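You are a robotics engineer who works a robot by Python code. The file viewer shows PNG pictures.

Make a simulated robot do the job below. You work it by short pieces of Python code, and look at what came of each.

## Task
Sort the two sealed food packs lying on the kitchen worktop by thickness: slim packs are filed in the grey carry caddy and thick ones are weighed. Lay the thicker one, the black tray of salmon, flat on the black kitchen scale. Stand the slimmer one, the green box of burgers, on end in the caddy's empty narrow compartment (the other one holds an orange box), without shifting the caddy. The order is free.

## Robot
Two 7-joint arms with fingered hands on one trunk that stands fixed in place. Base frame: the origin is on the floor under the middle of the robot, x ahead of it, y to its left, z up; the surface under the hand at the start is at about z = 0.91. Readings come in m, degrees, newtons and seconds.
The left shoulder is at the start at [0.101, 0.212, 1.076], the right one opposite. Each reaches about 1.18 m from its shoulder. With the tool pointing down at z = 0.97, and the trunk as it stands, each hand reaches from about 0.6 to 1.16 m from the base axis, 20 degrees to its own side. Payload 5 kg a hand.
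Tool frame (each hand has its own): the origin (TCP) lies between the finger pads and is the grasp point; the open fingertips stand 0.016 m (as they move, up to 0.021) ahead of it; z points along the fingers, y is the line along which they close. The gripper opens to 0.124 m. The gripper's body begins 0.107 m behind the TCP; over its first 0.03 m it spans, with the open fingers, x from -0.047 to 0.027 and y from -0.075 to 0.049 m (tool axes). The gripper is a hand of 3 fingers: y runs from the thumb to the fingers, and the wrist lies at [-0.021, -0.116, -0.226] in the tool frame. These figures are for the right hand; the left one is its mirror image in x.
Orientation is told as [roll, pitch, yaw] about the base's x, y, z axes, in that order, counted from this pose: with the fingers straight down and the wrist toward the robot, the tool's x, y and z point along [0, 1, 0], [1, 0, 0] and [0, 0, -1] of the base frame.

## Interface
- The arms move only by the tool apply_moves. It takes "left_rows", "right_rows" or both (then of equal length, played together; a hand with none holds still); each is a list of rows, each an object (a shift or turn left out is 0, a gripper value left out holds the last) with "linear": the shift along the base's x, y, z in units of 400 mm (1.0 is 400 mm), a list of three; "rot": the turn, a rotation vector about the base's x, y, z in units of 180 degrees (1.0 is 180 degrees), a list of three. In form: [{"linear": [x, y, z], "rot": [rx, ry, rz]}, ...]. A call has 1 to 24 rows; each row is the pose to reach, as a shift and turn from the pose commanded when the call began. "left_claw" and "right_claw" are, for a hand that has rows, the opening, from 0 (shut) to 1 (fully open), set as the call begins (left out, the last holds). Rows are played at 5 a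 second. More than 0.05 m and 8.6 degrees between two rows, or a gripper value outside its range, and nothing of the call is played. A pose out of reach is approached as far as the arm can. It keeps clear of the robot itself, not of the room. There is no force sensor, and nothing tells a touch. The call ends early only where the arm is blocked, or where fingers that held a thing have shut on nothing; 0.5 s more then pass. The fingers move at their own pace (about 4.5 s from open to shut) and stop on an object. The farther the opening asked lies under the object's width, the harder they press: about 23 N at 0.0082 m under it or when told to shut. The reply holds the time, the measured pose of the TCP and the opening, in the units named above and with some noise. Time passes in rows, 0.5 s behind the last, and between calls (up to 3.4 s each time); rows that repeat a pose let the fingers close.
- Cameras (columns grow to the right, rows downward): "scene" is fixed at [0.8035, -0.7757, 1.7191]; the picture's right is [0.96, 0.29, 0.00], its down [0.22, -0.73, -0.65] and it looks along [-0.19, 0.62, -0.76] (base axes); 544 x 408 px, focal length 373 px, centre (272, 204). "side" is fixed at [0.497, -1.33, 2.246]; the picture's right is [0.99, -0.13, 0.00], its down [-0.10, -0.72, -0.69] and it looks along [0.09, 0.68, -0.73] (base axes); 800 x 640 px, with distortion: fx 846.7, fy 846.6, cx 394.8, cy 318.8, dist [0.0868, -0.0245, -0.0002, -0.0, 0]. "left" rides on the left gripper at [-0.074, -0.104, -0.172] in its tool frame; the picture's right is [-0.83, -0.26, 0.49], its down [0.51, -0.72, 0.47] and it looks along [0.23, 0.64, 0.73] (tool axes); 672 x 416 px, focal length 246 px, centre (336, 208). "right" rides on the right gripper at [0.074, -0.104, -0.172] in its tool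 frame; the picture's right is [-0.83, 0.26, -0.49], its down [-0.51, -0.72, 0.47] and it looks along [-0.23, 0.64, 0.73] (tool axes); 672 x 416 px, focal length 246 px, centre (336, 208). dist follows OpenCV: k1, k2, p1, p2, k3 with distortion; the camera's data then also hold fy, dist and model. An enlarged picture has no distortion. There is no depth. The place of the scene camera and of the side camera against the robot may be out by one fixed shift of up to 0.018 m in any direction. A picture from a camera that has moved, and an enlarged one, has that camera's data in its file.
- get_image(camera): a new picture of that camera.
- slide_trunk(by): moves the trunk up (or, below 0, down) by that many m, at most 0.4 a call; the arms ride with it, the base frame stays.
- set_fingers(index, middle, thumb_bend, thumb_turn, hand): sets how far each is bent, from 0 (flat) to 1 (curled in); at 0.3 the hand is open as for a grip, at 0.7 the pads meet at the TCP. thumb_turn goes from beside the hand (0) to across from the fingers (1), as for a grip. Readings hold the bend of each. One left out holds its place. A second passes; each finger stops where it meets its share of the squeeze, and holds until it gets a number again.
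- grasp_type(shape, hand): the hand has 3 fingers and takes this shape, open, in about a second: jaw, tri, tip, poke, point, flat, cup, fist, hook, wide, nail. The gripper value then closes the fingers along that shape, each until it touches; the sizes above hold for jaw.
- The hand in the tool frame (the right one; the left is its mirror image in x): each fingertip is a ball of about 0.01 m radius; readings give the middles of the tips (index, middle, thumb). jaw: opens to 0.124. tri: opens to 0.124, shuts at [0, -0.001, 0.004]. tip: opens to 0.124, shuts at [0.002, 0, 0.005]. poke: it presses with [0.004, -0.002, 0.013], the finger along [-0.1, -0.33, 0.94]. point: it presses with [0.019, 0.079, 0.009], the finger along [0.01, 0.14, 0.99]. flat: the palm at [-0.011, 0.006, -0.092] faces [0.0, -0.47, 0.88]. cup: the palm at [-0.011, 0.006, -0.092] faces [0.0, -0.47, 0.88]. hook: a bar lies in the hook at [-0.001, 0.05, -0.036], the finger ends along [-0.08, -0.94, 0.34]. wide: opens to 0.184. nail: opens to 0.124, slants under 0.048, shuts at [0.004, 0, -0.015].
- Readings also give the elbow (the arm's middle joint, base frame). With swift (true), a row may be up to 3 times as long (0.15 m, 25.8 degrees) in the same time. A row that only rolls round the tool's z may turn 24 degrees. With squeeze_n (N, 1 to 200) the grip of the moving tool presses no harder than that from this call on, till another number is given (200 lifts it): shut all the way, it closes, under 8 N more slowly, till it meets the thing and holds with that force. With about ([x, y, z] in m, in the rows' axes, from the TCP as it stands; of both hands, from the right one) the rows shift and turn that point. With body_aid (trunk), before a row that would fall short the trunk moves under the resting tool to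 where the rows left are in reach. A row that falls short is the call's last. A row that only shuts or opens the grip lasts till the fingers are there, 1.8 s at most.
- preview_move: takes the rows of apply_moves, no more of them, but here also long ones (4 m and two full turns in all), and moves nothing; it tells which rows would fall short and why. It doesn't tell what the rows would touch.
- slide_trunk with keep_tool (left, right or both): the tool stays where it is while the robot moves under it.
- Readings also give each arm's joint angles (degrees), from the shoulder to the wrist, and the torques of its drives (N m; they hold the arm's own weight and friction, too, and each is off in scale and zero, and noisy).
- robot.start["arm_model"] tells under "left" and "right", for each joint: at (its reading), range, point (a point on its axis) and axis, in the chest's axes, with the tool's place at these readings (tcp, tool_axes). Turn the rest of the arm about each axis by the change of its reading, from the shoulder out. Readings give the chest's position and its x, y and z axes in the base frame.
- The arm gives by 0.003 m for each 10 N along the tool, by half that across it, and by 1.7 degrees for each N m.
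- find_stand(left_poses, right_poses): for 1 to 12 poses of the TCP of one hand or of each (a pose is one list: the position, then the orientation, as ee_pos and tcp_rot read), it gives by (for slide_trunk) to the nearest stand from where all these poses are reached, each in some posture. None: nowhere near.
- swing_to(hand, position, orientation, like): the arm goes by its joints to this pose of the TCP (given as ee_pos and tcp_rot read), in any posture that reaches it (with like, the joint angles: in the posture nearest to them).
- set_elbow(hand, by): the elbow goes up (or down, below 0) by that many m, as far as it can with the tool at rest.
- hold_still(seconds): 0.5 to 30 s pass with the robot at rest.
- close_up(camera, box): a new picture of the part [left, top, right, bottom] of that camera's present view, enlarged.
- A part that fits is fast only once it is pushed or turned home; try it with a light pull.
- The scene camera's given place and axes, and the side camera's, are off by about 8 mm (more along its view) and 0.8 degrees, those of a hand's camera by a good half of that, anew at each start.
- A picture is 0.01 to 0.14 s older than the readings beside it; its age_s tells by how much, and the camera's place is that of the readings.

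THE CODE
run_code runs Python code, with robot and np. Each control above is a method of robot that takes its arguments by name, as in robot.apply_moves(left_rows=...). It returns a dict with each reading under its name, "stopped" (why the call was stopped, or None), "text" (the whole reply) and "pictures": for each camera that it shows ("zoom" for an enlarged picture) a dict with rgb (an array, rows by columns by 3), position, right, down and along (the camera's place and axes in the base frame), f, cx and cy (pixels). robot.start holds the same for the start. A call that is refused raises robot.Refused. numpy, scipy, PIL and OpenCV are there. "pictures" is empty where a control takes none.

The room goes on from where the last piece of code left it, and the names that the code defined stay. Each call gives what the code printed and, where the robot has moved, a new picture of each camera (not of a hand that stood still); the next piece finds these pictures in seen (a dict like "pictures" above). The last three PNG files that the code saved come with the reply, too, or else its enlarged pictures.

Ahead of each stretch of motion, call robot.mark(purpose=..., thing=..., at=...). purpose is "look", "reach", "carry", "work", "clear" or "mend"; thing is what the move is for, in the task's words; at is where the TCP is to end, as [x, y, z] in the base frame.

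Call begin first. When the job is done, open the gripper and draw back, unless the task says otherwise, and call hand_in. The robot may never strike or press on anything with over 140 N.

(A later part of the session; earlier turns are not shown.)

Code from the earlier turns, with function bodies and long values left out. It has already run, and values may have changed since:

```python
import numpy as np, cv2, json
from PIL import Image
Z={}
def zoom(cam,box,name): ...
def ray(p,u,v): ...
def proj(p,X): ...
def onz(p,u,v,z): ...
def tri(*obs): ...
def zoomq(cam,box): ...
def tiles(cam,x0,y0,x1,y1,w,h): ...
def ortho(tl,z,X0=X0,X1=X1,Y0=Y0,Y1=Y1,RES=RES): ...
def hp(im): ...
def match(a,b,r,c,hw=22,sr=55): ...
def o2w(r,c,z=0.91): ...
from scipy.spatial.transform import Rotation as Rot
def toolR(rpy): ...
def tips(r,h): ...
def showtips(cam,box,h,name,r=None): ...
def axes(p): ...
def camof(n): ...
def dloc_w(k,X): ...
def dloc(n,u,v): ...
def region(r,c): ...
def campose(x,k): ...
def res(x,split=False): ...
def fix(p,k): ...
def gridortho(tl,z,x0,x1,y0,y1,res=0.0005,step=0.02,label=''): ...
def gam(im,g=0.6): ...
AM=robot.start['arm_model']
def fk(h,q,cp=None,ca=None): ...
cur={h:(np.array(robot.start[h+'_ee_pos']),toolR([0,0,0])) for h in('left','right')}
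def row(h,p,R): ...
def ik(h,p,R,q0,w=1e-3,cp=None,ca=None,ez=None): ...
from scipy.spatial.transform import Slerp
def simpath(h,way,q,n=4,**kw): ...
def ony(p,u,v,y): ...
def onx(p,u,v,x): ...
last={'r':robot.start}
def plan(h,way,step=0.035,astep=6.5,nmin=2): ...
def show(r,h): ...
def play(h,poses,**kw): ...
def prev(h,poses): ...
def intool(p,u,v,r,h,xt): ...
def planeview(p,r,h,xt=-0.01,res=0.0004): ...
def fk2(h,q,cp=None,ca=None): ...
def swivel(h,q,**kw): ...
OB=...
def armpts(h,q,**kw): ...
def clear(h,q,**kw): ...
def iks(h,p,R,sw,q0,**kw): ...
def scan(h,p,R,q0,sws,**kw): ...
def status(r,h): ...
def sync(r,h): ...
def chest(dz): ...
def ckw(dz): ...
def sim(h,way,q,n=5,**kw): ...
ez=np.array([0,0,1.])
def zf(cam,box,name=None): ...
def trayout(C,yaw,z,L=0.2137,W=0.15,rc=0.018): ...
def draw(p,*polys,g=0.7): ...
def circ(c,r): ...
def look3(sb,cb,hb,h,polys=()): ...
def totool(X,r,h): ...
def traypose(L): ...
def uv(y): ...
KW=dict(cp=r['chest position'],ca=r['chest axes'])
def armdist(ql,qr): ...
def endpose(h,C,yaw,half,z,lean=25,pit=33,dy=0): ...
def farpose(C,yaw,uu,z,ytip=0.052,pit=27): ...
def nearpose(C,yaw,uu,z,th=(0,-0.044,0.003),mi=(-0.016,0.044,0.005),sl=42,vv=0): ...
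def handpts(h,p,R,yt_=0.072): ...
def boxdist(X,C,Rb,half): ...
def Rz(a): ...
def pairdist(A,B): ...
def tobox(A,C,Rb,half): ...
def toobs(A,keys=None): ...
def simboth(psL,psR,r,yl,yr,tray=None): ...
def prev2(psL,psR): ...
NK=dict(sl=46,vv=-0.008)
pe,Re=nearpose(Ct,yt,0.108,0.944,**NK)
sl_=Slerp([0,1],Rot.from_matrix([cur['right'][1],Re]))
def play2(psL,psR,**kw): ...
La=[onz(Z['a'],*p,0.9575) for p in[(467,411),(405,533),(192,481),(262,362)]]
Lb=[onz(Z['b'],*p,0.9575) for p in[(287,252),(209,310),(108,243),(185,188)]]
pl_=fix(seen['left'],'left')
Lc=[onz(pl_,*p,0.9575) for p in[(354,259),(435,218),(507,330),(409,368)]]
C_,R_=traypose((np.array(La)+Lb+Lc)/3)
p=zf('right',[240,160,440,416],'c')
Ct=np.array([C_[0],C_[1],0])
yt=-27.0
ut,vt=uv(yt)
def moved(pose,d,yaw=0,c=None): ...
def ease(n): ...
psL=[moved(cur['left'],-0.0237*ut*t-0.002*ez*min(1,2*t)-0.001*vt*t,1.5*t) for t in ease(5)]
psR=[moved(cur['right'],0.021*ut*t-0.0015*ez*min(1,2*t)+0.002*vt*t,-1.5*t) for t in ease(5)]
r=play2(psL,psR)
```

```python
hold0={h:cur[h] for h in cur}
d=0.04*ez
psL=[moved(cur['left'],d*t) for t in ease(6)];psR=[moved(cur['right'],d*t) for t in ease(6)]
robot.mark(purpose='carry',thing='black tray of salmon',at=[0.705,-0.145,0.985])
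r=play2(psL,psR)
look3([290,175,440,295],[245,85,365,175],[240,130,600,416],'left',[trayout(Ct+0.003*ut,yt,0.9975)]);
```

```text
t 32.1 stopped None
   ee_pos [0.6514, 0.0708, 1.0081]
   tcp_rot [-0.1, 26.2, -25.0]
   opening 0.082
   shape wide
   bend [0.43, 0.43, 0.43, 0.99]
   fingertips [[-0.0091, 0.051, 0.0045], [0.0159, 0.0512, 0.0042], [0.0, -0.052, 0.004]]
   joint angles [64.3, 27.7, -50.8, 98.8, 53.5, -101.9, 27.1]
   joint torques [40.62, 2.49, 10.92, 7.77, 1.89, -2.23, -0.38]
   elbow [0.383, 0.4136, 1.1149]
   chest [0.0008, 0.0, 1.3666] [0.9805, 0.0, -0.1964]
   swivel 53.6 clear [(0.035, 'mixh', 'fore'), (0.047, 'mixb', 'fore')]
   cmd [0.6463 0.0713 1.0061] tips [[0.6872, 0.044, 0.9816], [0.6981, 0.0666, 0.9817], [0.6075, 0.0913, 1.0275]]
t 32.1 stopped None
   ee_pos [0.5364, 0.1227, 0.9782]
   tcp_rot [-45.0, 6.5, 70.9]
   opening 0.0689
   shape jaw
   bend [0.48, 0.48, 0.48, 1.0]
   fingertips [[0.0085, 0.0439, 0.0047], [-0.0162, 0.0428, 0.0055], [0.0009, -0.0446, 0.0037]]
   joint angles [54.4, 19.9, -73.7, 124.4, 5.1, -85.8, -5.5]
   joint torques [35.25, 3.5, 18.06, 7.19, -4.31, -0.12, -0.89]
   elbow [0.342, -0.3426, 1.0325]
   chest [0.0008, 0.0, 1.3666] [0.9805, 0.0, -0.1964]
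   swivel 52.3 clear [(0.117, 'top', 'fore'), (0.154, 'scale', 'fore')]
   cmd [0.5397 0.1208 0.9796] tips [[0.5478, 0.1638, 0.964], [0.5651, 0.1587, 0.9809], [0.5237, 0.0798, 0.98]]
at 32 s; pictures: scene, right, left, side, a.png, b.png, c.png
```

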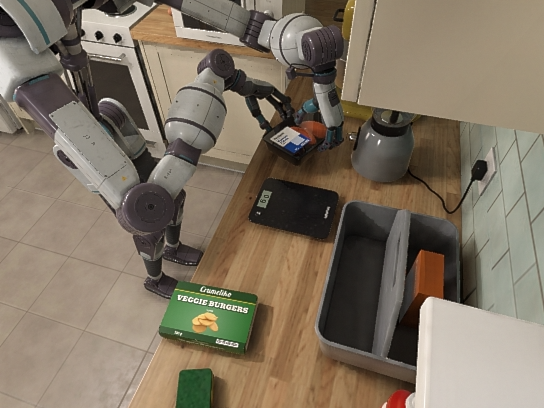

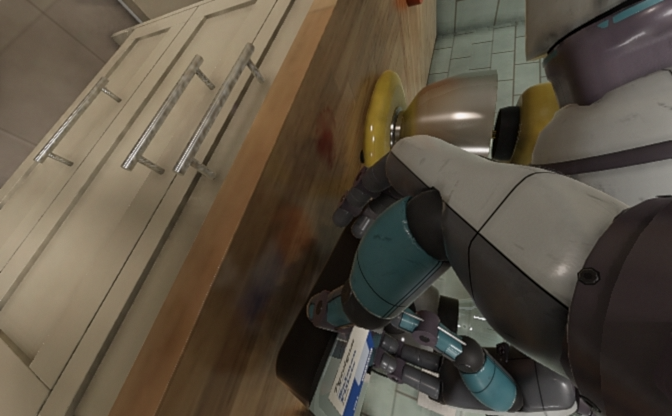

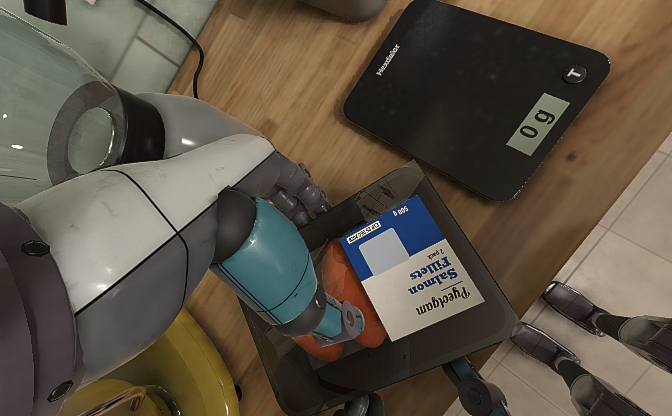

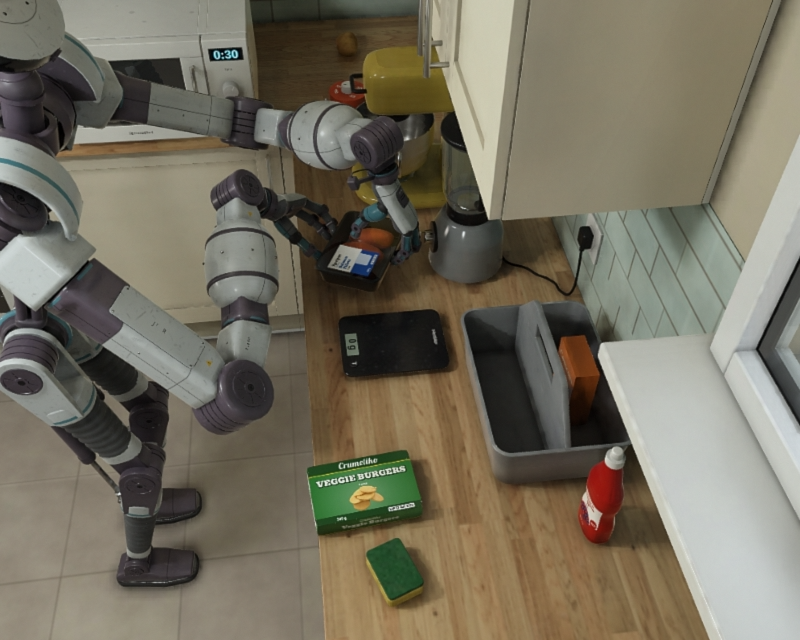

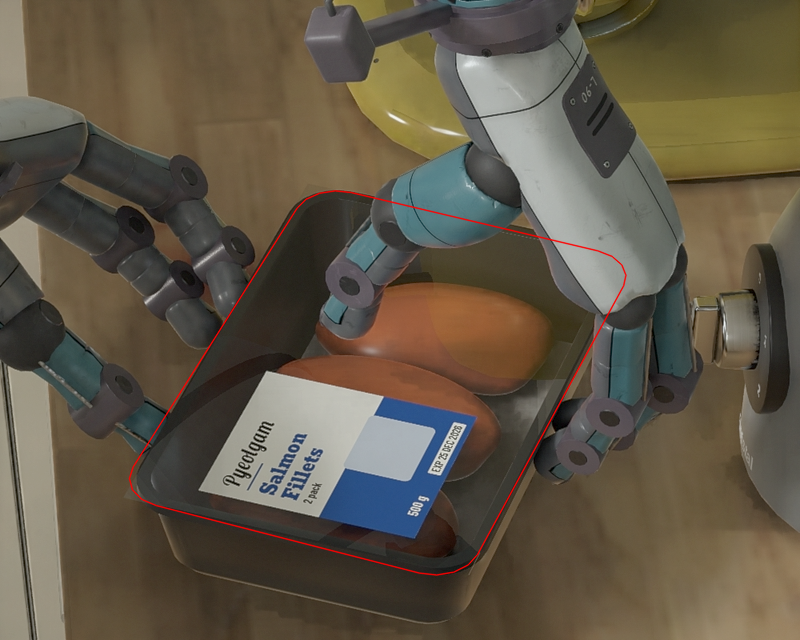

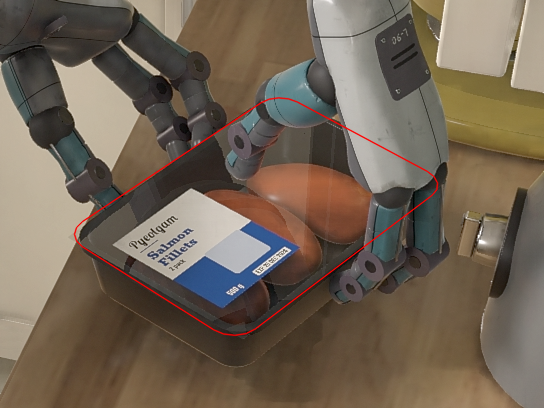

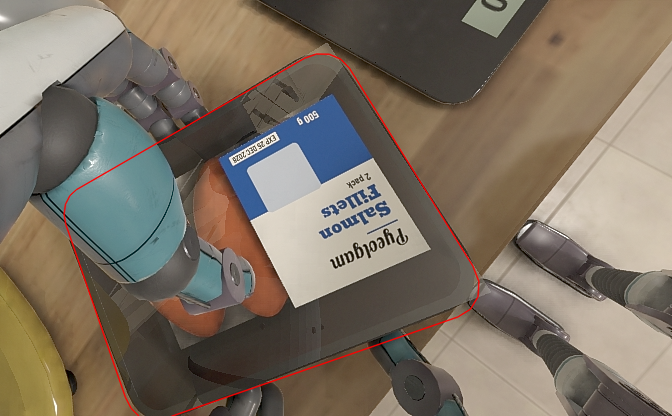

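```python
for nm,u,v,x in[('iPIP',609,418,-0.023),('iDIP',577,457,-0.021),('mDIP',664,396,0.006),('iMCP',628,312,-0.012)]: print(nm,intool(Z['a'],u,v,r,'left',x))
Lt=[tri(('a',*a),('b',*b),('c',*c))[0] for a,b,c in zip([(476,417),(416,539),(199,490),(267,372)],[(300,251),(223,309),(113,243),(191,188)],[(218,157),(333,96),(431,250),(294,307)])]
C_,R_=traypose(Lt)
def caddy_d(X):
    d=np.abs(X[:2]-np.array([0.922,-0.34]))-np.array([0.131-0.03,0.182-0.03]);e=np.linalg.norm(np.maximum(d,0))+min(d.max(),0)-0.03
    return np.hypot(max(e,0),max(X[2]-1.024,0)) if (e>0 or X[2]>1.024) else e
Cs=np.array([0.670,-0.140,0]);C0=np.array([0.621,0.087,0]);dyaw=26.5
def carry(t,dz): return [moved(cur[h],(Cs-C0)*t+dz*ez,dyaw*t,C0) for h in('left','right')]
ts=ease(13);seq=[carry(t,-0.008*max(0,(t-0.7)/0.3)**2) for t in ts]
psL=[s[0] for s in seq];psR=[s[1] for s in seq]
simboth(psL,psR,r,lambda i:0.052,lambda i:0.044)
fin=carry(1,-0.0224)
for a in handpts('left',fin[0][0]+[0.005,0,0],fin[0][1],0.052): print(a[2],np.round(a[0],3),round(caddy_d(a[0])-a[1],3))
for a in handpts('right',*fin[1],0.044)[:3]: print(a[2],np.round(a[0],3))
prev2(psL,psR)
```

```text
iPIP [-0.023   0.0571 -0.0457]
iDIP [-0.021   0.0564 -0.0155]
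mDIP [ 0.006   0.0739 -0.0447]
iMCP [-0.012   0.0392 -0.0904]
tray top centre [0.6222 0.0873 1.    ] rpy [  0.371    0.5363 -25.6791]
0 [0.648 0.065 1.006] [0.541 0.113 0.98 ] 0.0 (0.045, 'fore', 'mMCP') (0.034, 'mMCP', 'blend') (0.045, 'itip', 'top') 
1 [0.652 0.05  1.006] [0.543 0.094 0.98 ] 0.0 (0.049, 'fore', 'mMCP') (0.03, 'mMCP', 'blend') (0.045, 'itip', 'top') 
2 [0.657 0.03  1.006] [0.546 0.07  0.98 ] 0.0 (0.054, 'fore', 'mMCP') (0.025, 'mMCP', 'blend') (0.045, 'itip', 'top') 
3 [0.662 0.011 1.006] [0.55  0.046 0.98 ] 0.0 (0.059, 'fore', 'mMCP') (0.025, 'mMCP', 'blend') (0.045, 'itip', 'top') 
4 [ 0.667 -0.008  1.006] [0.553 0.023 0.98 ] 0.0 (0.065, 'fore', 'mMCP') (0.031, 'mMCP', 'blend') (0.045, 'itip', 'top') 
5 [ 0.672 -0.027  1.006] [ 0.557 -0.001  0.98 ] 0.0 (0.065, 'ttip', 'mtip') (0.041, 'mMCP', 'blend') (0.044, 'ttip', 'scale') 
6 [ 0.676 -0.046  1.006] [ 0.561 -0.025  0.98 ] 0.0 (0.065, 'ttip', 'mtip') (0.053, 'mMCP', 'blend') (0.042, 'ttip', 'scale') 
7 [ 0.681 -0.065  1.006] [ 0.565 -0.049  0.98 ] 0.0 (0.065, 'ttip', 'mtip') (0.061, 'wrist', 'blend') (0.042, 'ttip', 'scale') 
8 [ 0.686 -0.085  1.006] [ 0.569 -0.073  0.98 ] 0.0 (0.065, 'ttip', 'mtip') (0.06, 'iPIP', 'caddy') (0.035, 'itip', 'scale') 
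9 [ 0.69  -0.104  1.005] [ 0.573 -0.097  0.978] 0.0 (0.065, 'ttip', 'mtip') (0.044, 'iPIP', 'caddy') (0.024, 'itip', 'scale') 
10 [ 0.695 -0.123  1.002] [ 0.577 -0.121  0.976] 0.0 (0.065, 'ttip', 'mtip') (0.028, 'iPIP', 'caddy') (0.022, 'itip', 'scale') 
11 [ 0.698 -0.137  0.999] [ 0.581 -0.139  0.973] 0.0 (0.065, 'ttip', 'mtip') (0.019, 'iPIP', 'caddy') (0.019, 'itip', 'scale') 
12 [ 0.7   -0.143  0.998] [ 0.582 -0.146  0.972] 0.0 (0.065, 'ttip', 'mtip') (0.016, 'iPIP', 'caddy') (0.017, 'itip', 'scale') 
itip [ 0.749 -0.15   0.956] 0.04
mtip [ 0.748 -0.125  0.956] 0.055
ttip [ 0.657 -0.144  1.005] 0.129
iDIP [ 0.758 -0.151  0.976] 0.031
iPIP [ 0.768 -0.152  1.002] 0.022
mDIP [ 0.769 -0.122  0.971] 0.041
mPIP [ 0.789 -0.118  1.002] 0.033
iMCP [ 0.781 -0.145  1.049] 0.018
mMCP [ 0.785 -0.118  1.055] 0.038
tIP [ 0.673 -0.144  1.027] 0.111
tMCP [ 0.694 -0.148  1.062] 0.091
tbase [ 0.716 -0.147  1.09 ] 0.082
palm [ 0.759 -0.131  1.091] 0.053
palm2 [ 0.734 -0.13   1.131] 0.095
cuff [ 0.717 -0.122  1.174] 0.131
cam [ 0.693 -0.217  1.184] 0.16
itip [ 0.573 -0.104  0.943]
mtip [ 0.591 -0.1    0.96 ]
ttip [ 0.59  -0.189  0.96 ]
every row is in reach
left fingertips at the last pose, as now bent (base frame): [[0.744, -0.15, 0.971], [0.743, -0.125, 0.972], [0.652, -0.144, 1.019]]
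right fingertips at the last pose, as now bent (base frame): [[0.574, -0.104, 0.957], [0.59, -0.1, 0.975], [0.589, -0.191, 0.973]]
at 32 s; pictures: scene, side
```

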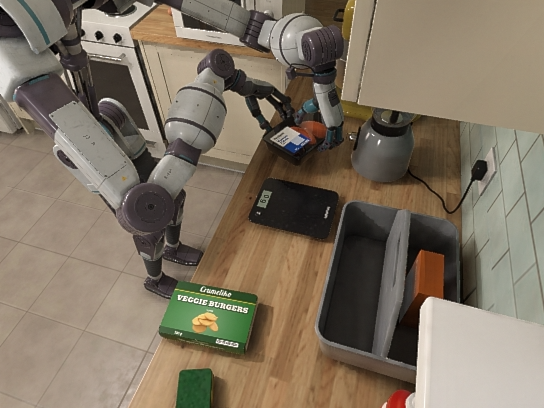

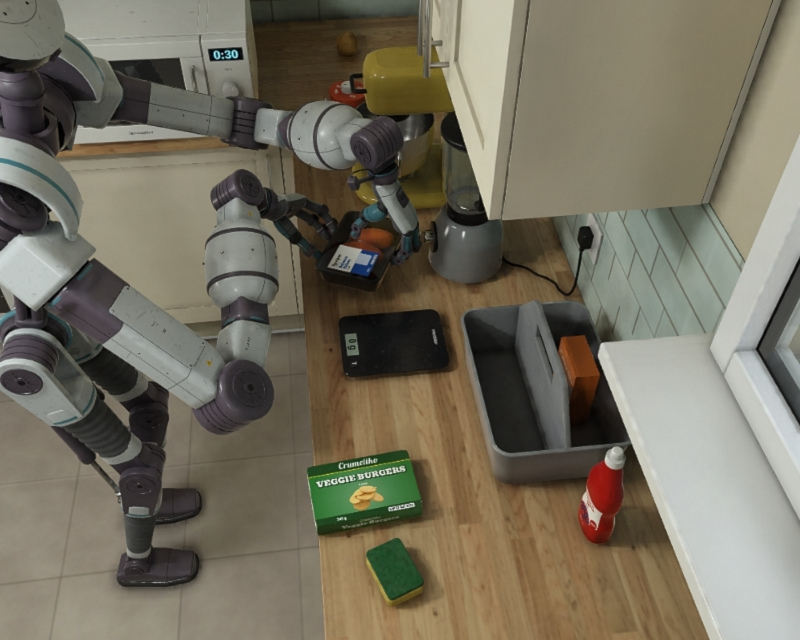

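```python
Cs=np.array([0.667,-0.1415,0]);dyaw=26.0
ts=list(ease(14))+[1,1]
dzs=[0]*9+[-0.001,-0.003,-0.007,-0.012,-0.017,-0.021,-0.0235]
seq=[carry(t,dz) for t,dz in zip(ts,dzs)]
psL=[s[0] for s in seq];psR=[s[1] for s in seq]
robot.mark(purpose='carry',thing='black tray of salmon',at=[float(a) for a in psL[-1][0]])
r=play2(psL,psR)
look3([315,265,475,393],[235,145,365,243],[240,130,600,416],'left',[trayout(Cs,0,0.9751)]);
```

```text
t 35.9 stopped None
   ee_pos [0.7015, -0.1426, 0.9837]
   tcp_rot [-0.1, 26.4, 1.4]
   opening 0.0818
   shape wide
   bend [0.44, 0.44, 0.43, 0.99]
   fingertips [[-0.0095, 0.0507, 0.0046], [0.0149, 0.0509, 0.0046], [0.0, -0.052, 0.004]]
   joint angles [74.7, 7.4, -65.2, 77.0, 49.6, -97.1, 60.0]
   joint torques [45.13, -11.89, 10.37, 10.16, 2.83, -0.81, -0.4]
   elbow [0.4558, 0.2441, 1.1605]
   chest [0.0006, 0.0, 1.3665] [0.9804, -0.0001, -0.1968]
   swivel 57.9 clear [(0.074, 'blend', 'fore'), (0.101, 'mixh', 'elbow')]
   cmd [ 0.6966 -0.1445  0.9826] tips [[0.7451, -0.151, 0.9571], [0.7447, -0.1266, 0.9569], [0.6532, -0.1438, 1.0032]]
t 35.9 stopped None
   ee_pos [0.5732, -0.1467, 0.9549]
   tcp_rot [-45.3, 6.7, 96.7]
   opening 0.0686
   shape jaw
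   bend [0.48, 0.48, 0.48, 1.0]
   fingertips [[0.0085, 0.0439, 0.0047], [-0.0169, 0.0436, 0.0056], [-0.0002, -0.0451, 0.0044]]
   joint angles [60.9, 64.5, -75.4, 127.0, 45.6, -33.2, -42.6]
   joint torques [29.32, 15.15, 19.2, 2.52, -1.93, 1.88, -0.73]
   elbow [0.2071, -0.6273, 1.2167]
   chest [0.0006, 0.0, 1.3665] [0.9804, -0.0001, -0.1968]
   swivel 86.7 clear [(0.171, 'top', 'wrist'), (0.178, 'scale', 'wrist')]
   cmd [ 0.5791 -0.1468  0.9561] tips [[0.5656, -0.1048, 0.9405], [0.5838, -0.1009, 0.9578], [0.5817, -0.1911, 0.9572]]
at 36 s; pictures: scene, right, left, side, a.png, b.png, c.png
```

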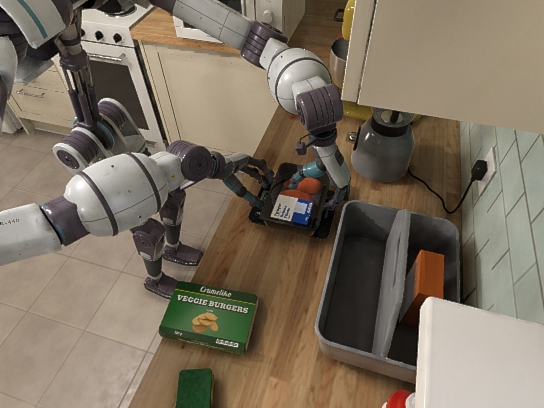

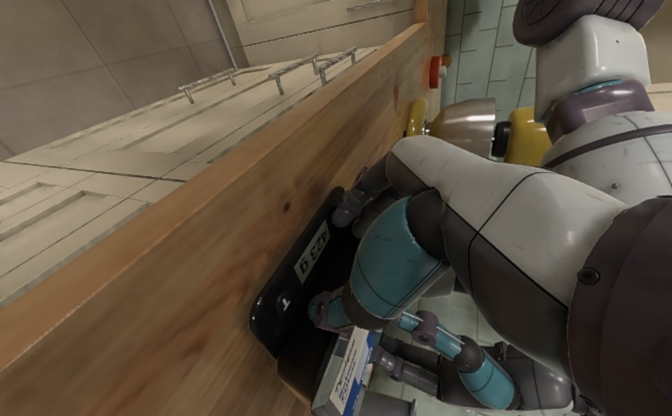

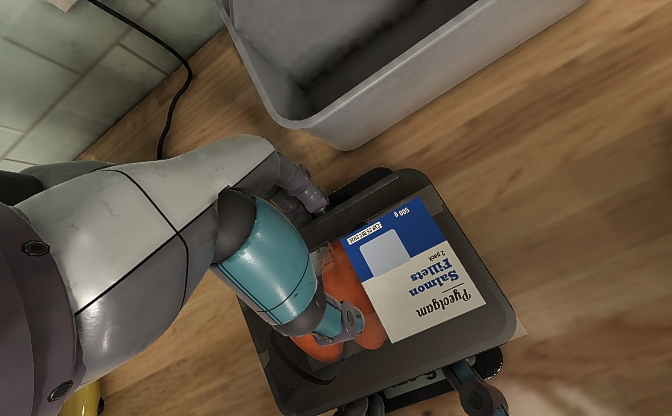

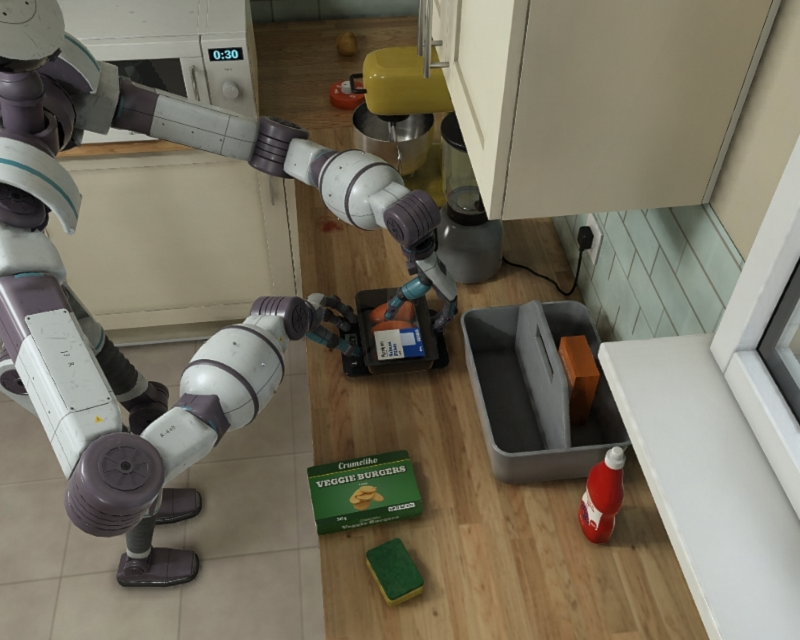

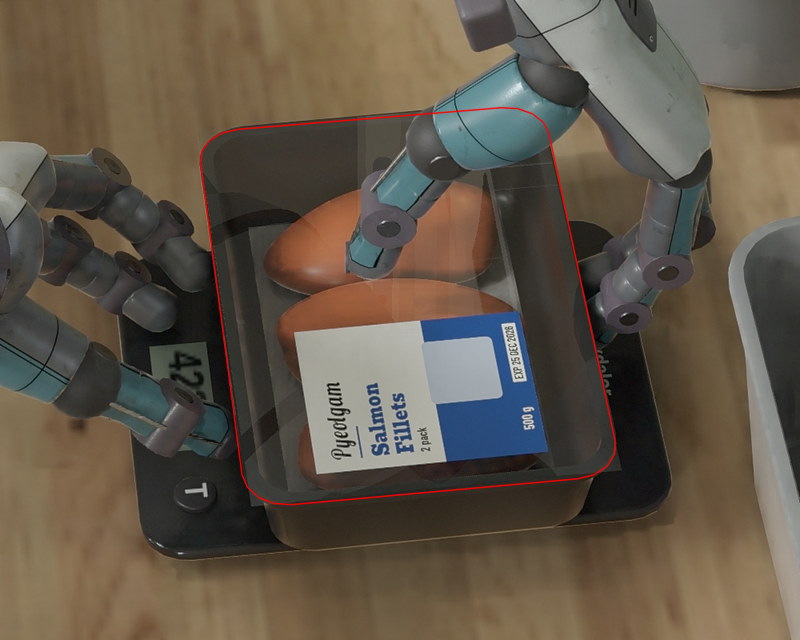

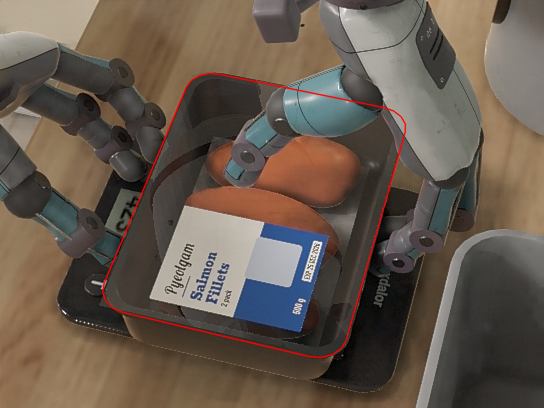

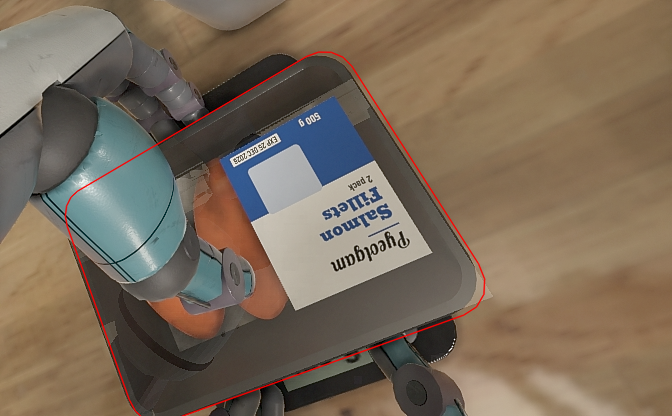

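```python
r=last['r']
a=zf('side',[170,30,303,136],'s_mw2');b=zf('scene',[225,0,316,68],'c_mw2')
Image.fromarray(a['rgb']).save('a.png');Image.fromarray(cv2.resize(b['rgb'],None,fx=2,fy=2,interpolation=cv2.INTER_CUBIC)).save('b.png')
K=np.array([0.339,0.647,1.064])
def dialR(ang):  # ang: fingers' direction from straight up, + toward +x (clockwise seen from the front)
    y=np.array([np.sin(np.radians(ang)),0,np.cos(np.radians(ang))]);z=np.array([0,1.,0]);return np.stack([np.cross(y,z),y,z],1)
pL,RL=cur['left'];pR,RR=cur['right']
for ang in (0,-30,-60):
    print('ang',ang,np.degrees(Rot.from_matrix(dialR(ang)@RL.T).magnitude()))
    s_=Slerp([0,1],Rot.from_matrix([RL,dialR(ang)]))
    sim('left',[(pL+[0.017,0.015,0.06],RL),([0.62,0.0,1.08],s_(0.25).as_matrix()),([0.53,0.18,1.08],s_(0.5).as_matrix()),([0.43,0.38,1.07],s_(0.75).as_matrix()),(K+[0,-0.08,0],dialR(ang)),(K,dialR(ang)),(K,dialR(ang-36))],r['left_joint angles'],n=6,**KW)
Cb=np.array([0.565,-0.500,0]);yb=5.35;ub,vb=uv(yb)
def hookpose(C,yaw,uu,z): return nearpose(C,yaw,-uu,z,th=(0,-0.045,0.004),mi=(0.0085,0.044,0.0047),sl=-5)
def pinchR(yaw,pit=-105): return Rz(yaw)@toolR([0,pit,0])
Cb2=Cb-0.058*ub
Pp=Cb2-(0.094-0.035)*ub+0.9265*ez
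hp_=hookpose(Cb2,yb,0.104,0.926);s_=Slerp([0,1],Rot.from_matrix([hp_[1],pinchR(yb)]));print(np.degrees(Rot.from_matrix(pinchR(yb)@hp_[1].T).magnitude()))
sim('right',[(pR+[-0.03,0,0.03],RR),hookpose(Cb,yb,0.12,0.98),hookpose(Cb,yb,0.115,0.926),hp_,(hp_[0]+[0.005,0,0.05],hp_[1]),([0.45,-0.51,1.02],s_(0.45).as_matrix()),(Pp-0.08*ub+0.02*ez,s_(0.9).as_matrix()),(Pp,pinchR(yb)),(Pp+0.06*ez,pinchR(yb)),([0.6,-0.45,1.16],pinchR(0,-60)),([0.842,-0.38,1.2],pinchR(0,-15)),([0.842,-0.38,1.066],pinchR(0,-15))],r['right_joint angles'],n=6,**KW)
```

```text
ang 0 136.04200003553478
[ 0.714 -0.129  1.043] [  78    8  -63   77   52 -101   59] err 0.0 sw 58 el [0.47 0.25 1.19] wr [ 0.71 -0.11  1.3 ] (0.056, 'blend', 'fore')
[0.62 0.   1.08] [  93   21  -89  109   50 -115   93] err 0.0 sw 85 el [0.47 0.35 1.3 ] wr [ 0.53 -0.09  1.3 ] (0.077, 'blend', 'fore')
[0.53 0.18 1.08] [ 124   15 -135  128   65 -115  138] err 0.0 sw 130 el [0.46 0.31 1.52] wr [ 0.41 -0.    1.21] (0.093, 'mixh', 'elbow')
[0.43 0.38 1.07] [ 130   11 -147  138   88 -115  172] err 0.106 sw 142 el [0.45 0.28 1.56] wr [0.34 0.05 1.2 ] (0.173, 'mixh', 'fore')
[0.339 0.567 1.064] [ 138   16 -147  144  102 -115  172] err 0.269 sw 143 el [0.41 0.32 1.62] wr [0.33 0.08 1.25] (0.194, 'mixh', 'fore')
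[0.339 0.647 1.064] [ 113  108 -147  131  -53 -115  104] err 0.097 sw 113 el [-0.1   0.67  1.31] wr [0.22 0.49 1.07] (-0.032, 'mw', 'fore')
[0.339 0.647 1.064] [ 127  120 -147  133  -47 -115  129] err 0.146 sw 94 el [-0.17  0.63  1.24] wr [0.23 0.49 1.11] (-0.03, 'mw', 'fore')
ang -30 156.04520014534484
[ 0.714 -0.129  1.043] [  78    8  -63   77   52 -101   59] err 0.0 sw 58 el [0.47 0.25 1.19] wr [ 0.71 -0.11  1.3 ] (0.056, 'blend', 'fore')
[0.62 0.   1.08] [  94   22  -91  111   48 -115  103] err 0.0 sw 87 el [0.47 0.36 1.31] wr [ 0.52 -0.08  1.3 ] (0.08, 'blend', 'fore')
[0.53 0.18 1.08] [ 125   10 -139  128   69 -115  160] err 0.0 sw 136 el [0.47 0.27 1.53] wr [ 0.4  -0.01  1.19] (0.092, 'mixh', 'elbow')
[0.43 0.38 1.07] [ 129   24 -147  130   79 -115  172] err 0.08 sw 137 el [0.43 0.39 1.54] wr [0.43 0.1  1.2 ] (0.134, 'mixh', 'fore')
[0.339 0.567 1.064] [ 122  119 -147  140  -51 -115  121] err 0.169 sw 98 el [-0.17  0.64  1.26] wr [0.2  0.45 1.12] (0.002, 'mw', 'fore')
[0.339 0.647 1.064] [ 124  118 -147  132  -48 -115  125] err 0.139 sw 98 el [-0.16  0.64  1.25] wr [0.23 0.49 1.1 ] (-0.017, 'mw', 'fore')
[0.339 0.647 1.064] [ 162  147 -147  131  -54 -109  132] err 0.177 sw 49 el [-0.15  0.49  1.01] wr [0.28 0.51 1.15] (-0.011, 'mw', 'fore')
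ang -60 176.94664270318344
[ 0.714 -0.129  1.043] [  78    8  -63   77   52 -101   59] err 0.0 sw 58 el [0.47 0.25 1.19] wr [ 0.71 -0.11  1.3 ] (0.056, 'blend', 'fore')
[0.62 0.   1.08] [  94   23  -91  114   45 -115  112] err 0.0 sw 87 el [0.47 0.37 1.3 ] wr [ 0.5  -0.07  1.29] (0.082, 'blend', 'fore')
[0.53 0.18 1.08] [ 125   13 -139  128   69 -115  172] err 0.016 sw 134 el [0.46 0.29 1.52] wr [0.41 0.   1.2 ] (0.094, 'mixh', 'elbow')
[0.43 0.38 1.07] [ 128   45 -147  130   55 -115  172] err 0.11 sw 126 el [0.34 0.54 1.49] wr [0.45 0.22 1.21] (0.113, 'mixh', 'fore')
[0.339 0.567 1.064] [   4   14    6  113 -103 -115  127] err 0.0 sw 20 el [-0.01  0.33  0.9 ] wr [0.43 0.34 0.99] (0.028, 'top', 'wrist')
[0.339 0.647 1.064] [   4   19   12  109  -95 -111  131] err 0.0 sw 26 el [-0.01  0.37  0.91] wr [0.43 0.42 0.99] (0.028, 'top', 'wrist')
[0.339 0.647 1.064] [  11   13   17  112  -84 -114  159] err 0.0 sw 15 el [0.05 0.33 0.9 ] wr [0.46 0.42 1.05] (0.033, 'top', 'wrist')
129.4991163662055
[ 0.549 -0.147  0.986] [ 61  67 -74 132  45 -35 -40] err 0.0 sw 87 el [ 0.19 -0.64  1.23] wr [ 0.41 -0.26  1.17] (0.176, 'top', 'wrist')
[ 0.689 -0.488  0.984] [ 77  57 -69  62 116 -88 -88] err 0.0 sw 83 el [ 0.29 -0.59  1.26] wr [ 0.73 -0.6   1.21] (0.139, 'sill', 'wrist')
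[ 0.684 -0.489  0.93 ] [ 74  56 -70  60 116 -85 -91] err 0.0 sw 85 el [ 0.29 -0.59  1.24] wr [ 0.72 -0.6   1.15] (0.104, 'caddy', 'wrist')
[ 0.615 -0.495  0.93 ] [ 69  65 -69  74 118 -80 -88] err 0.0 sw 90 el [ 0.22 -0.63  1.25] wr [ 0.66 -0.61  1.15] (0.109, 'caddy', 'wrist')
[ 0.62  -0.495  0.98 ] [ 73  66 -68  75 118 -83 -85] err 0.0 sw 87 el [ 0.22 -0.64  1.27] wr [ 0.66 -0.61  1.2 ] (0.148, 'caddy', 'wrist')
[ 0.45 -0.51  1.02] [ 136  115 -143  104  164  -53 -124] err 0.0 sw 93 el [-0.11 -0.65  1.23] wr [ 0.3 -0.7  1.1] (0.183, 'top', 'wrist')
[ 0.369 -0.518  0.946] [ 161  147 -147   88  164  -75 -130] err 0.056 sw 62 el [-0.15 -0.49  1.01] wr [ 0.21 -0.72  0.9 ] (0.187, 'top', 'wrist')
[ 0.449 -0.511  0.926] [ 170  147 -147   81  164  -74 -127] err 0.107 sw 53 el [-0.09 -0.49  0.99] wr [ 0.26 -0.74  0.9 ] (0.155, 'top', 'wrist')
[ 0.449 -0.511  0.986] [ 169  147 -147   90  164  -65 -125] err 0.079 sw 52 el [-0.1  -0.49  0.99] wr [ 0.28 -0.71  0.94] (0.138, 'top', 'wrist')
[ 0.6  -0.45  1.16] [ 170  145 -147  131   50  -24   -2] err 0.051 sw 44 el [-0.09 -0.5   0.99] wr [ 0.31 -0.51  1.19] (0.154, 'top', 'wrist')
[ 0.842 -0.38   1.2  ] [ 142   49 -147   94   64  -27   66] err 0.0 sw 125 el [ 0.29 -0.56  1.55] wr [ 0.67 -0.4   1.39] (0.049, 'cab', 'wrist')
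[ 0.842 -0.38   1.066] [ 125   51 -139   93   41  -27   81] err 0.0 sw 122 el [ 0.32 -0.57  1.46] wr [ 0.67 -0.4   1.25] (0.062, 'cab', 'wrist')
at 36 s; pictures: a.png, b.png
```

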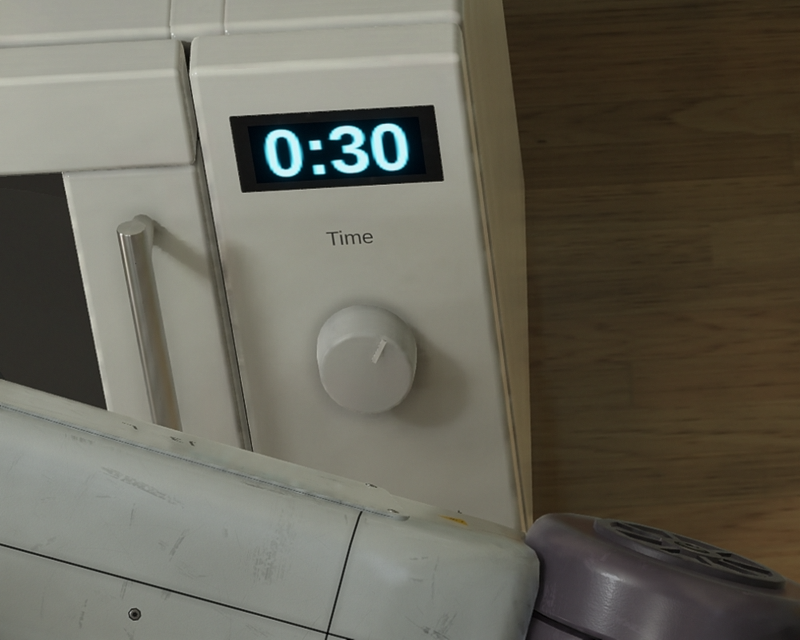

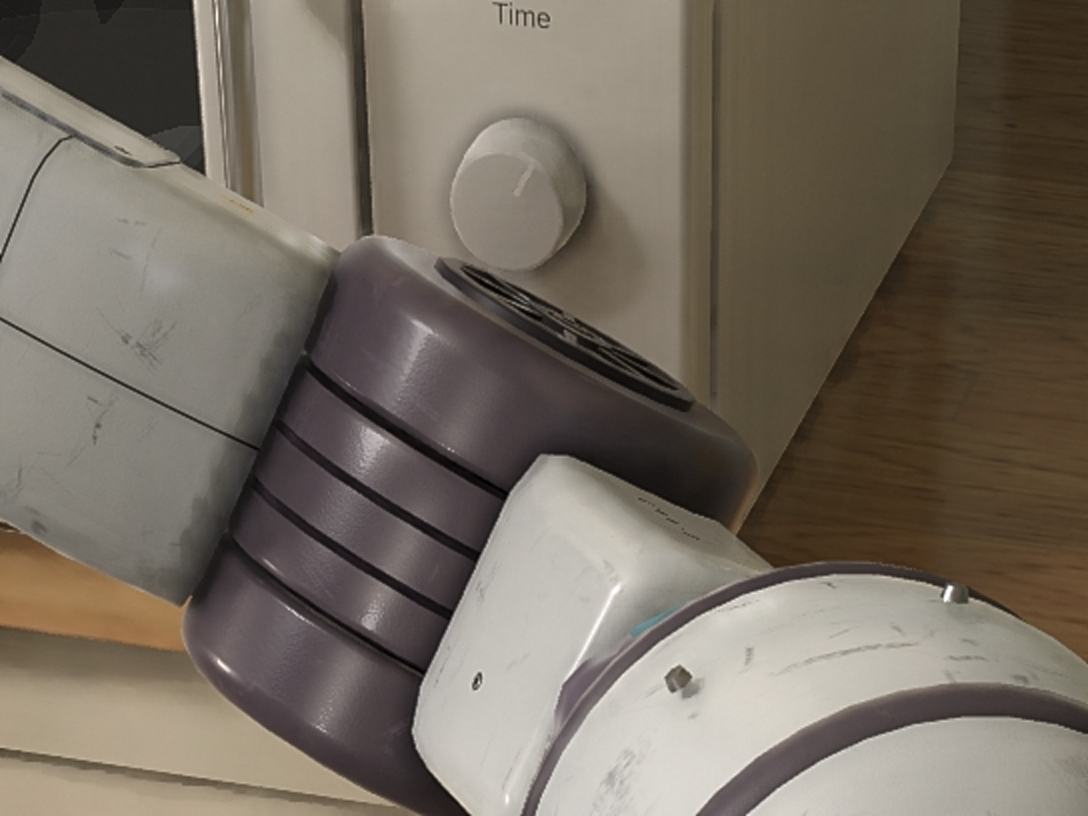

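```python
OB['body']=([-0.25,-0.17,0.8],[0.1,0.17,1.15])
def allsol(h,p,R,sw,seeds):
    rg=np.array(AM[h]['range']);out=[]
    for s in seeds:
        q=iks(h,np.array(p),R,sw,s,**KW);q=(q+180)%360-180
        if np.linalg.norm(fk(h,q,**KW)[0]-p)<1e-3 and not((q<rg[:,0])|(q>rg[:,1])).any() and all(np.abs(q-o).max()>3 for o in out): out.append(q)
    return out
seeds=[[10,20,0,110,0,-60,0],[10,20,0,110,-90,-60,90],[10,20,0,110,90,-60,-90],[10,20,0,110,0,60,0],[10,20,0,110,90,60,-90],[10,20,0,110,-90,60,90]]
for ang in (0,45,90):
    for sw in (-20,0,20,40):
        for q in allsol('left',K,dialR(ang),sw,seeds): print('ang',ang,'sw',sw,np.round(q).astype(int),np.round(fk2('left',q,**KW)[0][3],2),clear('left',q,**KW))
print(r['left_joint angles'],r['right_joint angles'])
for pit in (-90,-105):
  for yaw in (5,):
    for sw in (0,30,60,90):
        for q in allsol('right',Pp,pinchR(yaw,pit),sw,seeds): print('pinch',pit,sw,np.round(q).astype(int),np.round(fk2('right',q,**KW)[0][3],2),clear('right',q,**KW))
```

```text
ang 0 sw -20 [  11  -20   49  116 -148  -43  119] [0.04 0.08 0.9 ] [(-0.114, 'body', 'upper'), (0.1, 'top', 'wrist')]
ang 0 sw -20 [ 11 -20  49 116  32  43 -61] [0.04 0.08 0.9 ] [(-0.114, 'body', 'upper'), (0.1, 'top', 'wrist')]
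ang 0 sw 0 [   0   -8   34  116 -127  -55  102] [-0.04  0.17  0.89] [(-0.091, 'body', 'elbow'), (0.1, 'top', 'wrist')]
ang 0 sw 0 [  0  -8  34 116  53  55 -78] [-0.04  0.17  0.89] [(-0.091, 'body', 'elbow'), (0.1, 'top', 'wrist')]
ang 0 sw 20 [  -7    7   23  116 -112  -70   92] [-0.1   0.28  0.9 ] [(0.018, 'body', 'upper'), (0.1, 'top', 'wrist')]
ang 0 sw 20 [ -7   7  23 116  68  70 -88] [-0.1   0.28  0.9 ] [(0.018, 'body', 'upper'), (0.1, 'top', 'wrist')]
ang 0 sw 40 [ -12   22   12  116 -102  -87   87] [-0.12  0.4   0.95] [(0.073, 'body', 'upper'), (0.1, 'top', 'wrist')]
ang 0 sw 40 [-12  22  12 116  78  87 -93] [-0.12  0.4   0.95] [(0.073, 'body', 'upper'), (0.1, 'top', 'wrist')]
ang 45 sw 0 [  -3  -13   42  127 -117  -19   59] [-0.07  0.13  0.9 ] [(-0.126, 'body', 'elbow'), (0.144, 'mwh', 'wrist')]
ang 45 sw 0 [  -3  -13   42  127   63   19 -121] [-0.07  0.13  0.9 ] [(-0.126, 'body', 'elbow'), (0.144, 'mwh', 'wrist')]
ang 45 sw 20 [-13   1  30 127 -99 -37  47] [-0.15  0.24  0.91] [(-0.025, 'body', 'elbow'), (0.144, 'mwh', 'wrist')]
ang 45 sw 20 [ -13    1   30  127   81   37 -133] [-0.15  0.24  0.91] [(-0.025, 'body', 'elbow'), (0.144, 'mwh', 'wrist')]
ang 45 sw 40 [-21  16  21 127 -90 -55  45] [-0.19  0.36  0.96] [(0.057, 'body', 'upper'), (0.144, 'mwh', 'wrist')]
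ang 45 sw 40 [ -21   16   21  127   90   55 -135] [-0.19  0.36  0.96] [(0.057, 'body', 'upper'), (0.144, 'mwh', 'wrist')]
ang 90 sw 0 [ -1 -12  44 137 -14 -31 -78] [-0.06  0.13  0.89] [(-0.116, 'body', 'elbow'), (0.144, 'mwh', 'wrist')]
ang 90 sw 20 [-12   2  35 137 -34 -39 -47] [-0.14  0.25  0.91] [(-0.016, 'body', 'elbow'), (0.144, 'mwh', 'wrist')]
ang 90 sw 20 [-12   2  35 137 146  39 133] [-0.14  0.25  0.91] [(-0.016, 'body', 'elbow'), (0.144, 'mwh', 'wrist')]
ang 90 sw 40 [-22  17  27 137 -43 -51 -26] [-0.2   0.37  0.96] [(0.062, 'body', 'upper'), (0.144, 'mwh', 'wrist')]
ang 90 sw 40 [-22  17  27 137 137  51 154] [-0.2   0.37  0.96] [(0.062, 'body', 'upper'), (0.144, 'mwh', 'wrist')]
[74.7, 7.4, -65.2, 77.0, 49.6, -97.1, 60.0] [60.9, 64.5, -75.4, 127.0, 45.6, -33.2, -42.6]
pinch -90 0 [  7  -8  58  94 -49  73  70] [-0.   -0.18  0.88] [(-0.072, 'body', 'elbow'), (0.187, 'top', 'wrist')]
pinch -90 0 [   7   -8   58   94  131  -73 -110] [-0.   -0.18  0.88] [(-0.072, 'body', 'elbow'), (0.187, 'top', 'wrist')]
pinch -90 30 [ -9   7  37  94 -20  59  49] [-0.12 -0.29  0.91] [(0.021, 'body', 'upper'), (0.187, 'top', 'wrist')]
pinch -90 30 [  -9    7   37   94  160  -60 -131] [-0.12 -0.29  0.91] [(0.021, 'body', 'upper'), (0.187, 'top', 'wrist')]
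pinch -90 60 [-19  25  18  94  13  58  23] [-0.17 -0.43  0.97] [(0.087, 'body', 'upper'), (0.187, 'top', 'wrist')]
pinch -90 90 [-23  46  -1  94  43  69   0] [-0.14 -0.56  1.07] [(0.135, 'body', 'upper'), (0.187, 'top', 'wrist')]
pinch -105 0 [  8  -4  54  83 -32  82  58] [ 0.01 -0.2   0.88] [(-0.055, 'body', 'elbow'), (0.15, 'top', 'wrist')]
pinch -105 0 [   8   -4   54   83  148  -82 -122] [ 0.01 -0.2   0.88] [(-0.055, 'body', 'elbow'), (0.15, 'top', 'wrist')]
pinch -105 30 [-5 10 31 83 -6 75 38] [-0.08 -0.31  0.9 ] [(0.031, 'body', 'upper'), (0.15, 'top', 'wrist')]
pinch -105 60 [-12  28  10  83  21  77  17] [-0.11 -0.44  0.96] [(0.088, 'body', 'upper'), (0.15, 'top', 'wrist')]
pinch -105 60 [ -12   28   10   83 -159  -77 -163] [-0.11 -0.44  0.96] [(0.088, 'body', 'upper'), (0.15, 'top', 'wrist')]
pinch -105 90 [-11  47 -13  83  45  89   0] [-0.08 -0.55  1.04] [(0.13, 'body', 'upper'), (0.15, 'top', 'wrist')]
at 36 s; pictures: none, as the robot has not moved
```

```python
del OB['body']
def jac(h,q):
    p,R,_=fk(h,q,**KW);P,A=fk2(h,q,**KW)
    return p,R,np.vstack([np.cross(A,p-P).T,A.T])
def track(h,q,p,R,push=1.3):
    rg=np.array(AM[h]['range'],float);q=np.array(q,float);p0,R0_,_=fk(h,q,**KW)
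    rv=Rot.from_matrix(R@R0_.T).as_rotvec()
    for t in (0.25,0.5,0.75,1,1):
        a,B,J=jac(h,q);e=np.r_[p0+(p-p0)*t-a,Rot.from_matrix(Rot.from_rotvec(rv*t).as_matrix()@R0_@B.T).as_rotvec()]
        Ji=J.T@np.linalg.inv(J@J.T+1e-5*np.eye(6))
        g=np.clip((rg[:,0]+20-q)/10,0,1.5)-np.clip((q-rg[:,1]+20)/10,0,1.5)
        q=np.clip(q+np.degrees(Ji@e)+(np.eye(7)-Ji@J)@g*push,rg[:,0],rg[:,1])
    return q,np.linalg.norm(fk(h,q,**KW)[0]-p)
def simrows(h,ps,q,ytip=0.05,every=3,skip=()):
    worst=[]
    for i,(p,R) in enumerate(ps):
        q,e=track(h,q,p,R);c=toobs(armpts(h,q,**KW)+handpts(h,p,R,ytip),[k for k in OB if k not in skip]);worst.append(c)
        if i%every==every-1 or i==len(ps)-1: print(i,np.round(p,3),np.round(q).astype(int),'e',round(e,3),'sw',round(swivel(h,q,**KW)),'el',np.round(fk2(h,q,**KW)[0][3],2),min(worst));worst=[]
    return q
def planfrom(h,start,way,**k):
    s=cur[h];cur[h]=start
    try: return plan(h,way,**k)
    finally: cur[h]=s
def padhook(C,yaw,uu,z,pit=22):
    u,v=uv(yaw);R=toolR([0,pit,yaw]);return np.array([C[0],C[1],z])+uu*u-R@np.array([-0.003,0.044,0.005]),R
q=r['right_joint angles']
hk=padhook(Cb,yb,0.12,0.975);s_=Slerp([0,1],Rot.from_matrix([RR,hk[1]]))
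A1=planfrom('right',cur['right'],[(pR+[-0.035,0,0.012],RR),([0.54,-0.27,1.03],s_(0.35).as_matrix()),hk]);q=simrows('right',A1,q,0.044)
A2=planfrom('right',hk,[padhook(Cb,yb,0.118,0.927),padhook(Cb2,yb,0.104,0.926)]);q=simrows('right',A2,q,0.044);qh=q
s_=Slerp([0,1],Rot.from_matrix([A2[-1][1],pinchR(yb)]))
A3=planfrom('right',A2[-1],[padhook(Cb2,yb,0.112,0.97),([0.45,-0.51,1.01],s_(0.45).as_matrix()),(Pp-0.08*ub+0.01*ez,s_(0.9).as_matrix()),(Pp,pinchR(yb))],astep=7.5);q=simrows('right',A3,q,0.044);qp=q
A4=planfrom('right',A3[-1],[(Pp+0.06*ez,pinchR(yb)),([0.6,-0.45,1.16],pinchR(0,-60)),([0.842,-0.38,1.2],pinchR(0,-15)),([0.842,-0.38,1.066],pinchR(0,-15))]);q=simrows('right',A4,q,0.028)
```

```text
2 [ 0.543 -0.154  0.981] [ 60  68 -73 133  43 -36 -37] e 0.0 sw 87 el [ 0.19 -0.64  1.23] (0.006, 'itip', 'scale')
5 [ 0.54  -0.222  1.02 ] [ 61  74 -68 135  48 -44 -20] e 0.0 sw 88 el [ 0.16 -0.66  1.27] (0.044, 'itip', 'scale')
8 [ 0.541 -0.292  1.03 ] [ 63  78 -65 132  55 -51  -5] e 0.0 sw 89 el [ 0.13 -0.67  1.29] (0.077, 'itip', 'scale')
11 [ 0.557 -0.352  1.028] [ 64  78 -63 126  62 -57   4] e 0.0 sw 89 el [ 0.13 -0.67  1.3 ] (0.091, 'itip', 'scale')
14 [ 0.587 -0.411  1.021] [ 66  76 -62 115  68 -64  10] e 0.0 sw 87 el [ 0.15 -0.67  1.29] (0.087, 'itip', 'top')
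17 [ 0.629 -0.469  1.005] [ 68  71 -62  99  73 -72  16] e 0.0 sw 85 el [ 0.19 -0.65  1.27] (0.066, 'itip', 'top')
19 [ 0.645 -0.489  0.996] [ 69  68 -62  93  74 -74  17] e 0.0 sw 83 el [ 0.2  -0.64  1.27] (0.049, 'mPIP', 'caddy')
2 [ 0.64  -0.49   0.948] [ 66  68 -63  92  73 -70  17] e 0.0 sw 86 el [ 0.2  -0.64  1.25] (0.007, 'mtip', 'top')
5 [ 0.572 -0.496  0.947] [ 62  76 -63 102  73 -66  21] e 0.0 sw 91 el [ 0.14 -0.67  1.28] (0.006, 'mtip', 'top')
2 [ 0.577 -0.496  0.995] [ 65  78 -62 104  75 -69  21] e 0.0 sw 89 el [ 0.14 -0.67  1.3 ] (0.021, 'itip', 'top')
5 [ 0.528 -0.501  1.006] [ 57  94 -65 119  63 -40  33] e 0.0 sw 103 el [ 0.03 -0.69  1.37] (0.063, 'mtip', 'top')
8 [ 0.464 -0.508  1.01 ] [  94  110 -115  129  -19  -16   98] e 0.0 sw 110 el [-0.11 -0.67  1.36] (0.079, 'ttip', 'top')
11 [ 0.422 -0.513  0.999] [ 142  147 -144  125  -51   12   98] e 0.006 sw 70 el [-0.25 -0.49  1.08] (0.085, 'ttip', 'top')
14 [ 0.384 -0.517  0.963] [ 150  147 -147  113  -10   39   46] e 0.086 sw 67 el [-0.22 -0.49  1.05] (0.088, 'ttip', 'top')
17 [ 0.371 -0.518  0.935] [ 153  147 -147   99   16   66   22] e 0.166 sw 68 el [-0.2  -0.49  1.04] (0.09, 'ttip', 'top')
20 [ 0.449 -0.511  0.926] [ 166  147 -147   91   14   73   21] e 0.233 sw 54 el [-0.12 -0.49  0.99] (0.004, 'ttip', 'top')
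2 [ 0.449 -0.511  0.998] [ 163  147 -147   99   18   66   20] e 0.186 sw 56 el [-0.14 -0.49  1.  ] (0.009, 'ttip', 'top')
5 [ 0.497 -0.49   1.087] [ 159  147 -147  116   26   36   13] e 0.119 sw 56 el [-0.17 -0.49  1.02] (0.081, 'tIP', 'top')
8 [ 0.581 -0.457  1.152] [ 170  147 -147  129   31  -15    9] e 0.075 sw 43 el [-0.09 -0.49  0.99] (0.163, 'tMCP', 'top')
11 [ 0.683 -0.424  1.179] [ 170  105 -147  128    9  -39   68] e 0.204 sw 72 el [ 0.01 -0.68  1.25] (0.174, 'ttip', 'caddy')
14 [ 0.805 -0.39   1.196] [ 143   56 -147  103   42  -29   81] e 0.0 sw 119 el [ 0.25 -0.6   1.53] (0.107, 'cuff', 'cab')
17 [ 0.842 -0.38   1.19 ] [ 136   52 -139   94   62  -31   63] e 0.0 sw 118 el [ 0.29 -0.58  1.52] (0.049, 'wrist', 'cab')
20 [ 0.842 -0.38   1.081] [ 121   55 -130   93   46  -31   72] e 0.0 sw 115 el [ 0.31 -0.59  1.44] (0.038, 'ttip', 'caddy')
21 [ 0.842 -0.38   1.066] [ 119   55 -129   93   44  -31   73] e 0.0 sw 114 el [ 0.31 -0.59  1.43] (0.023, 'ttip', 'caddy')
at 36 s; pictures: none, as the robot has not moved
```

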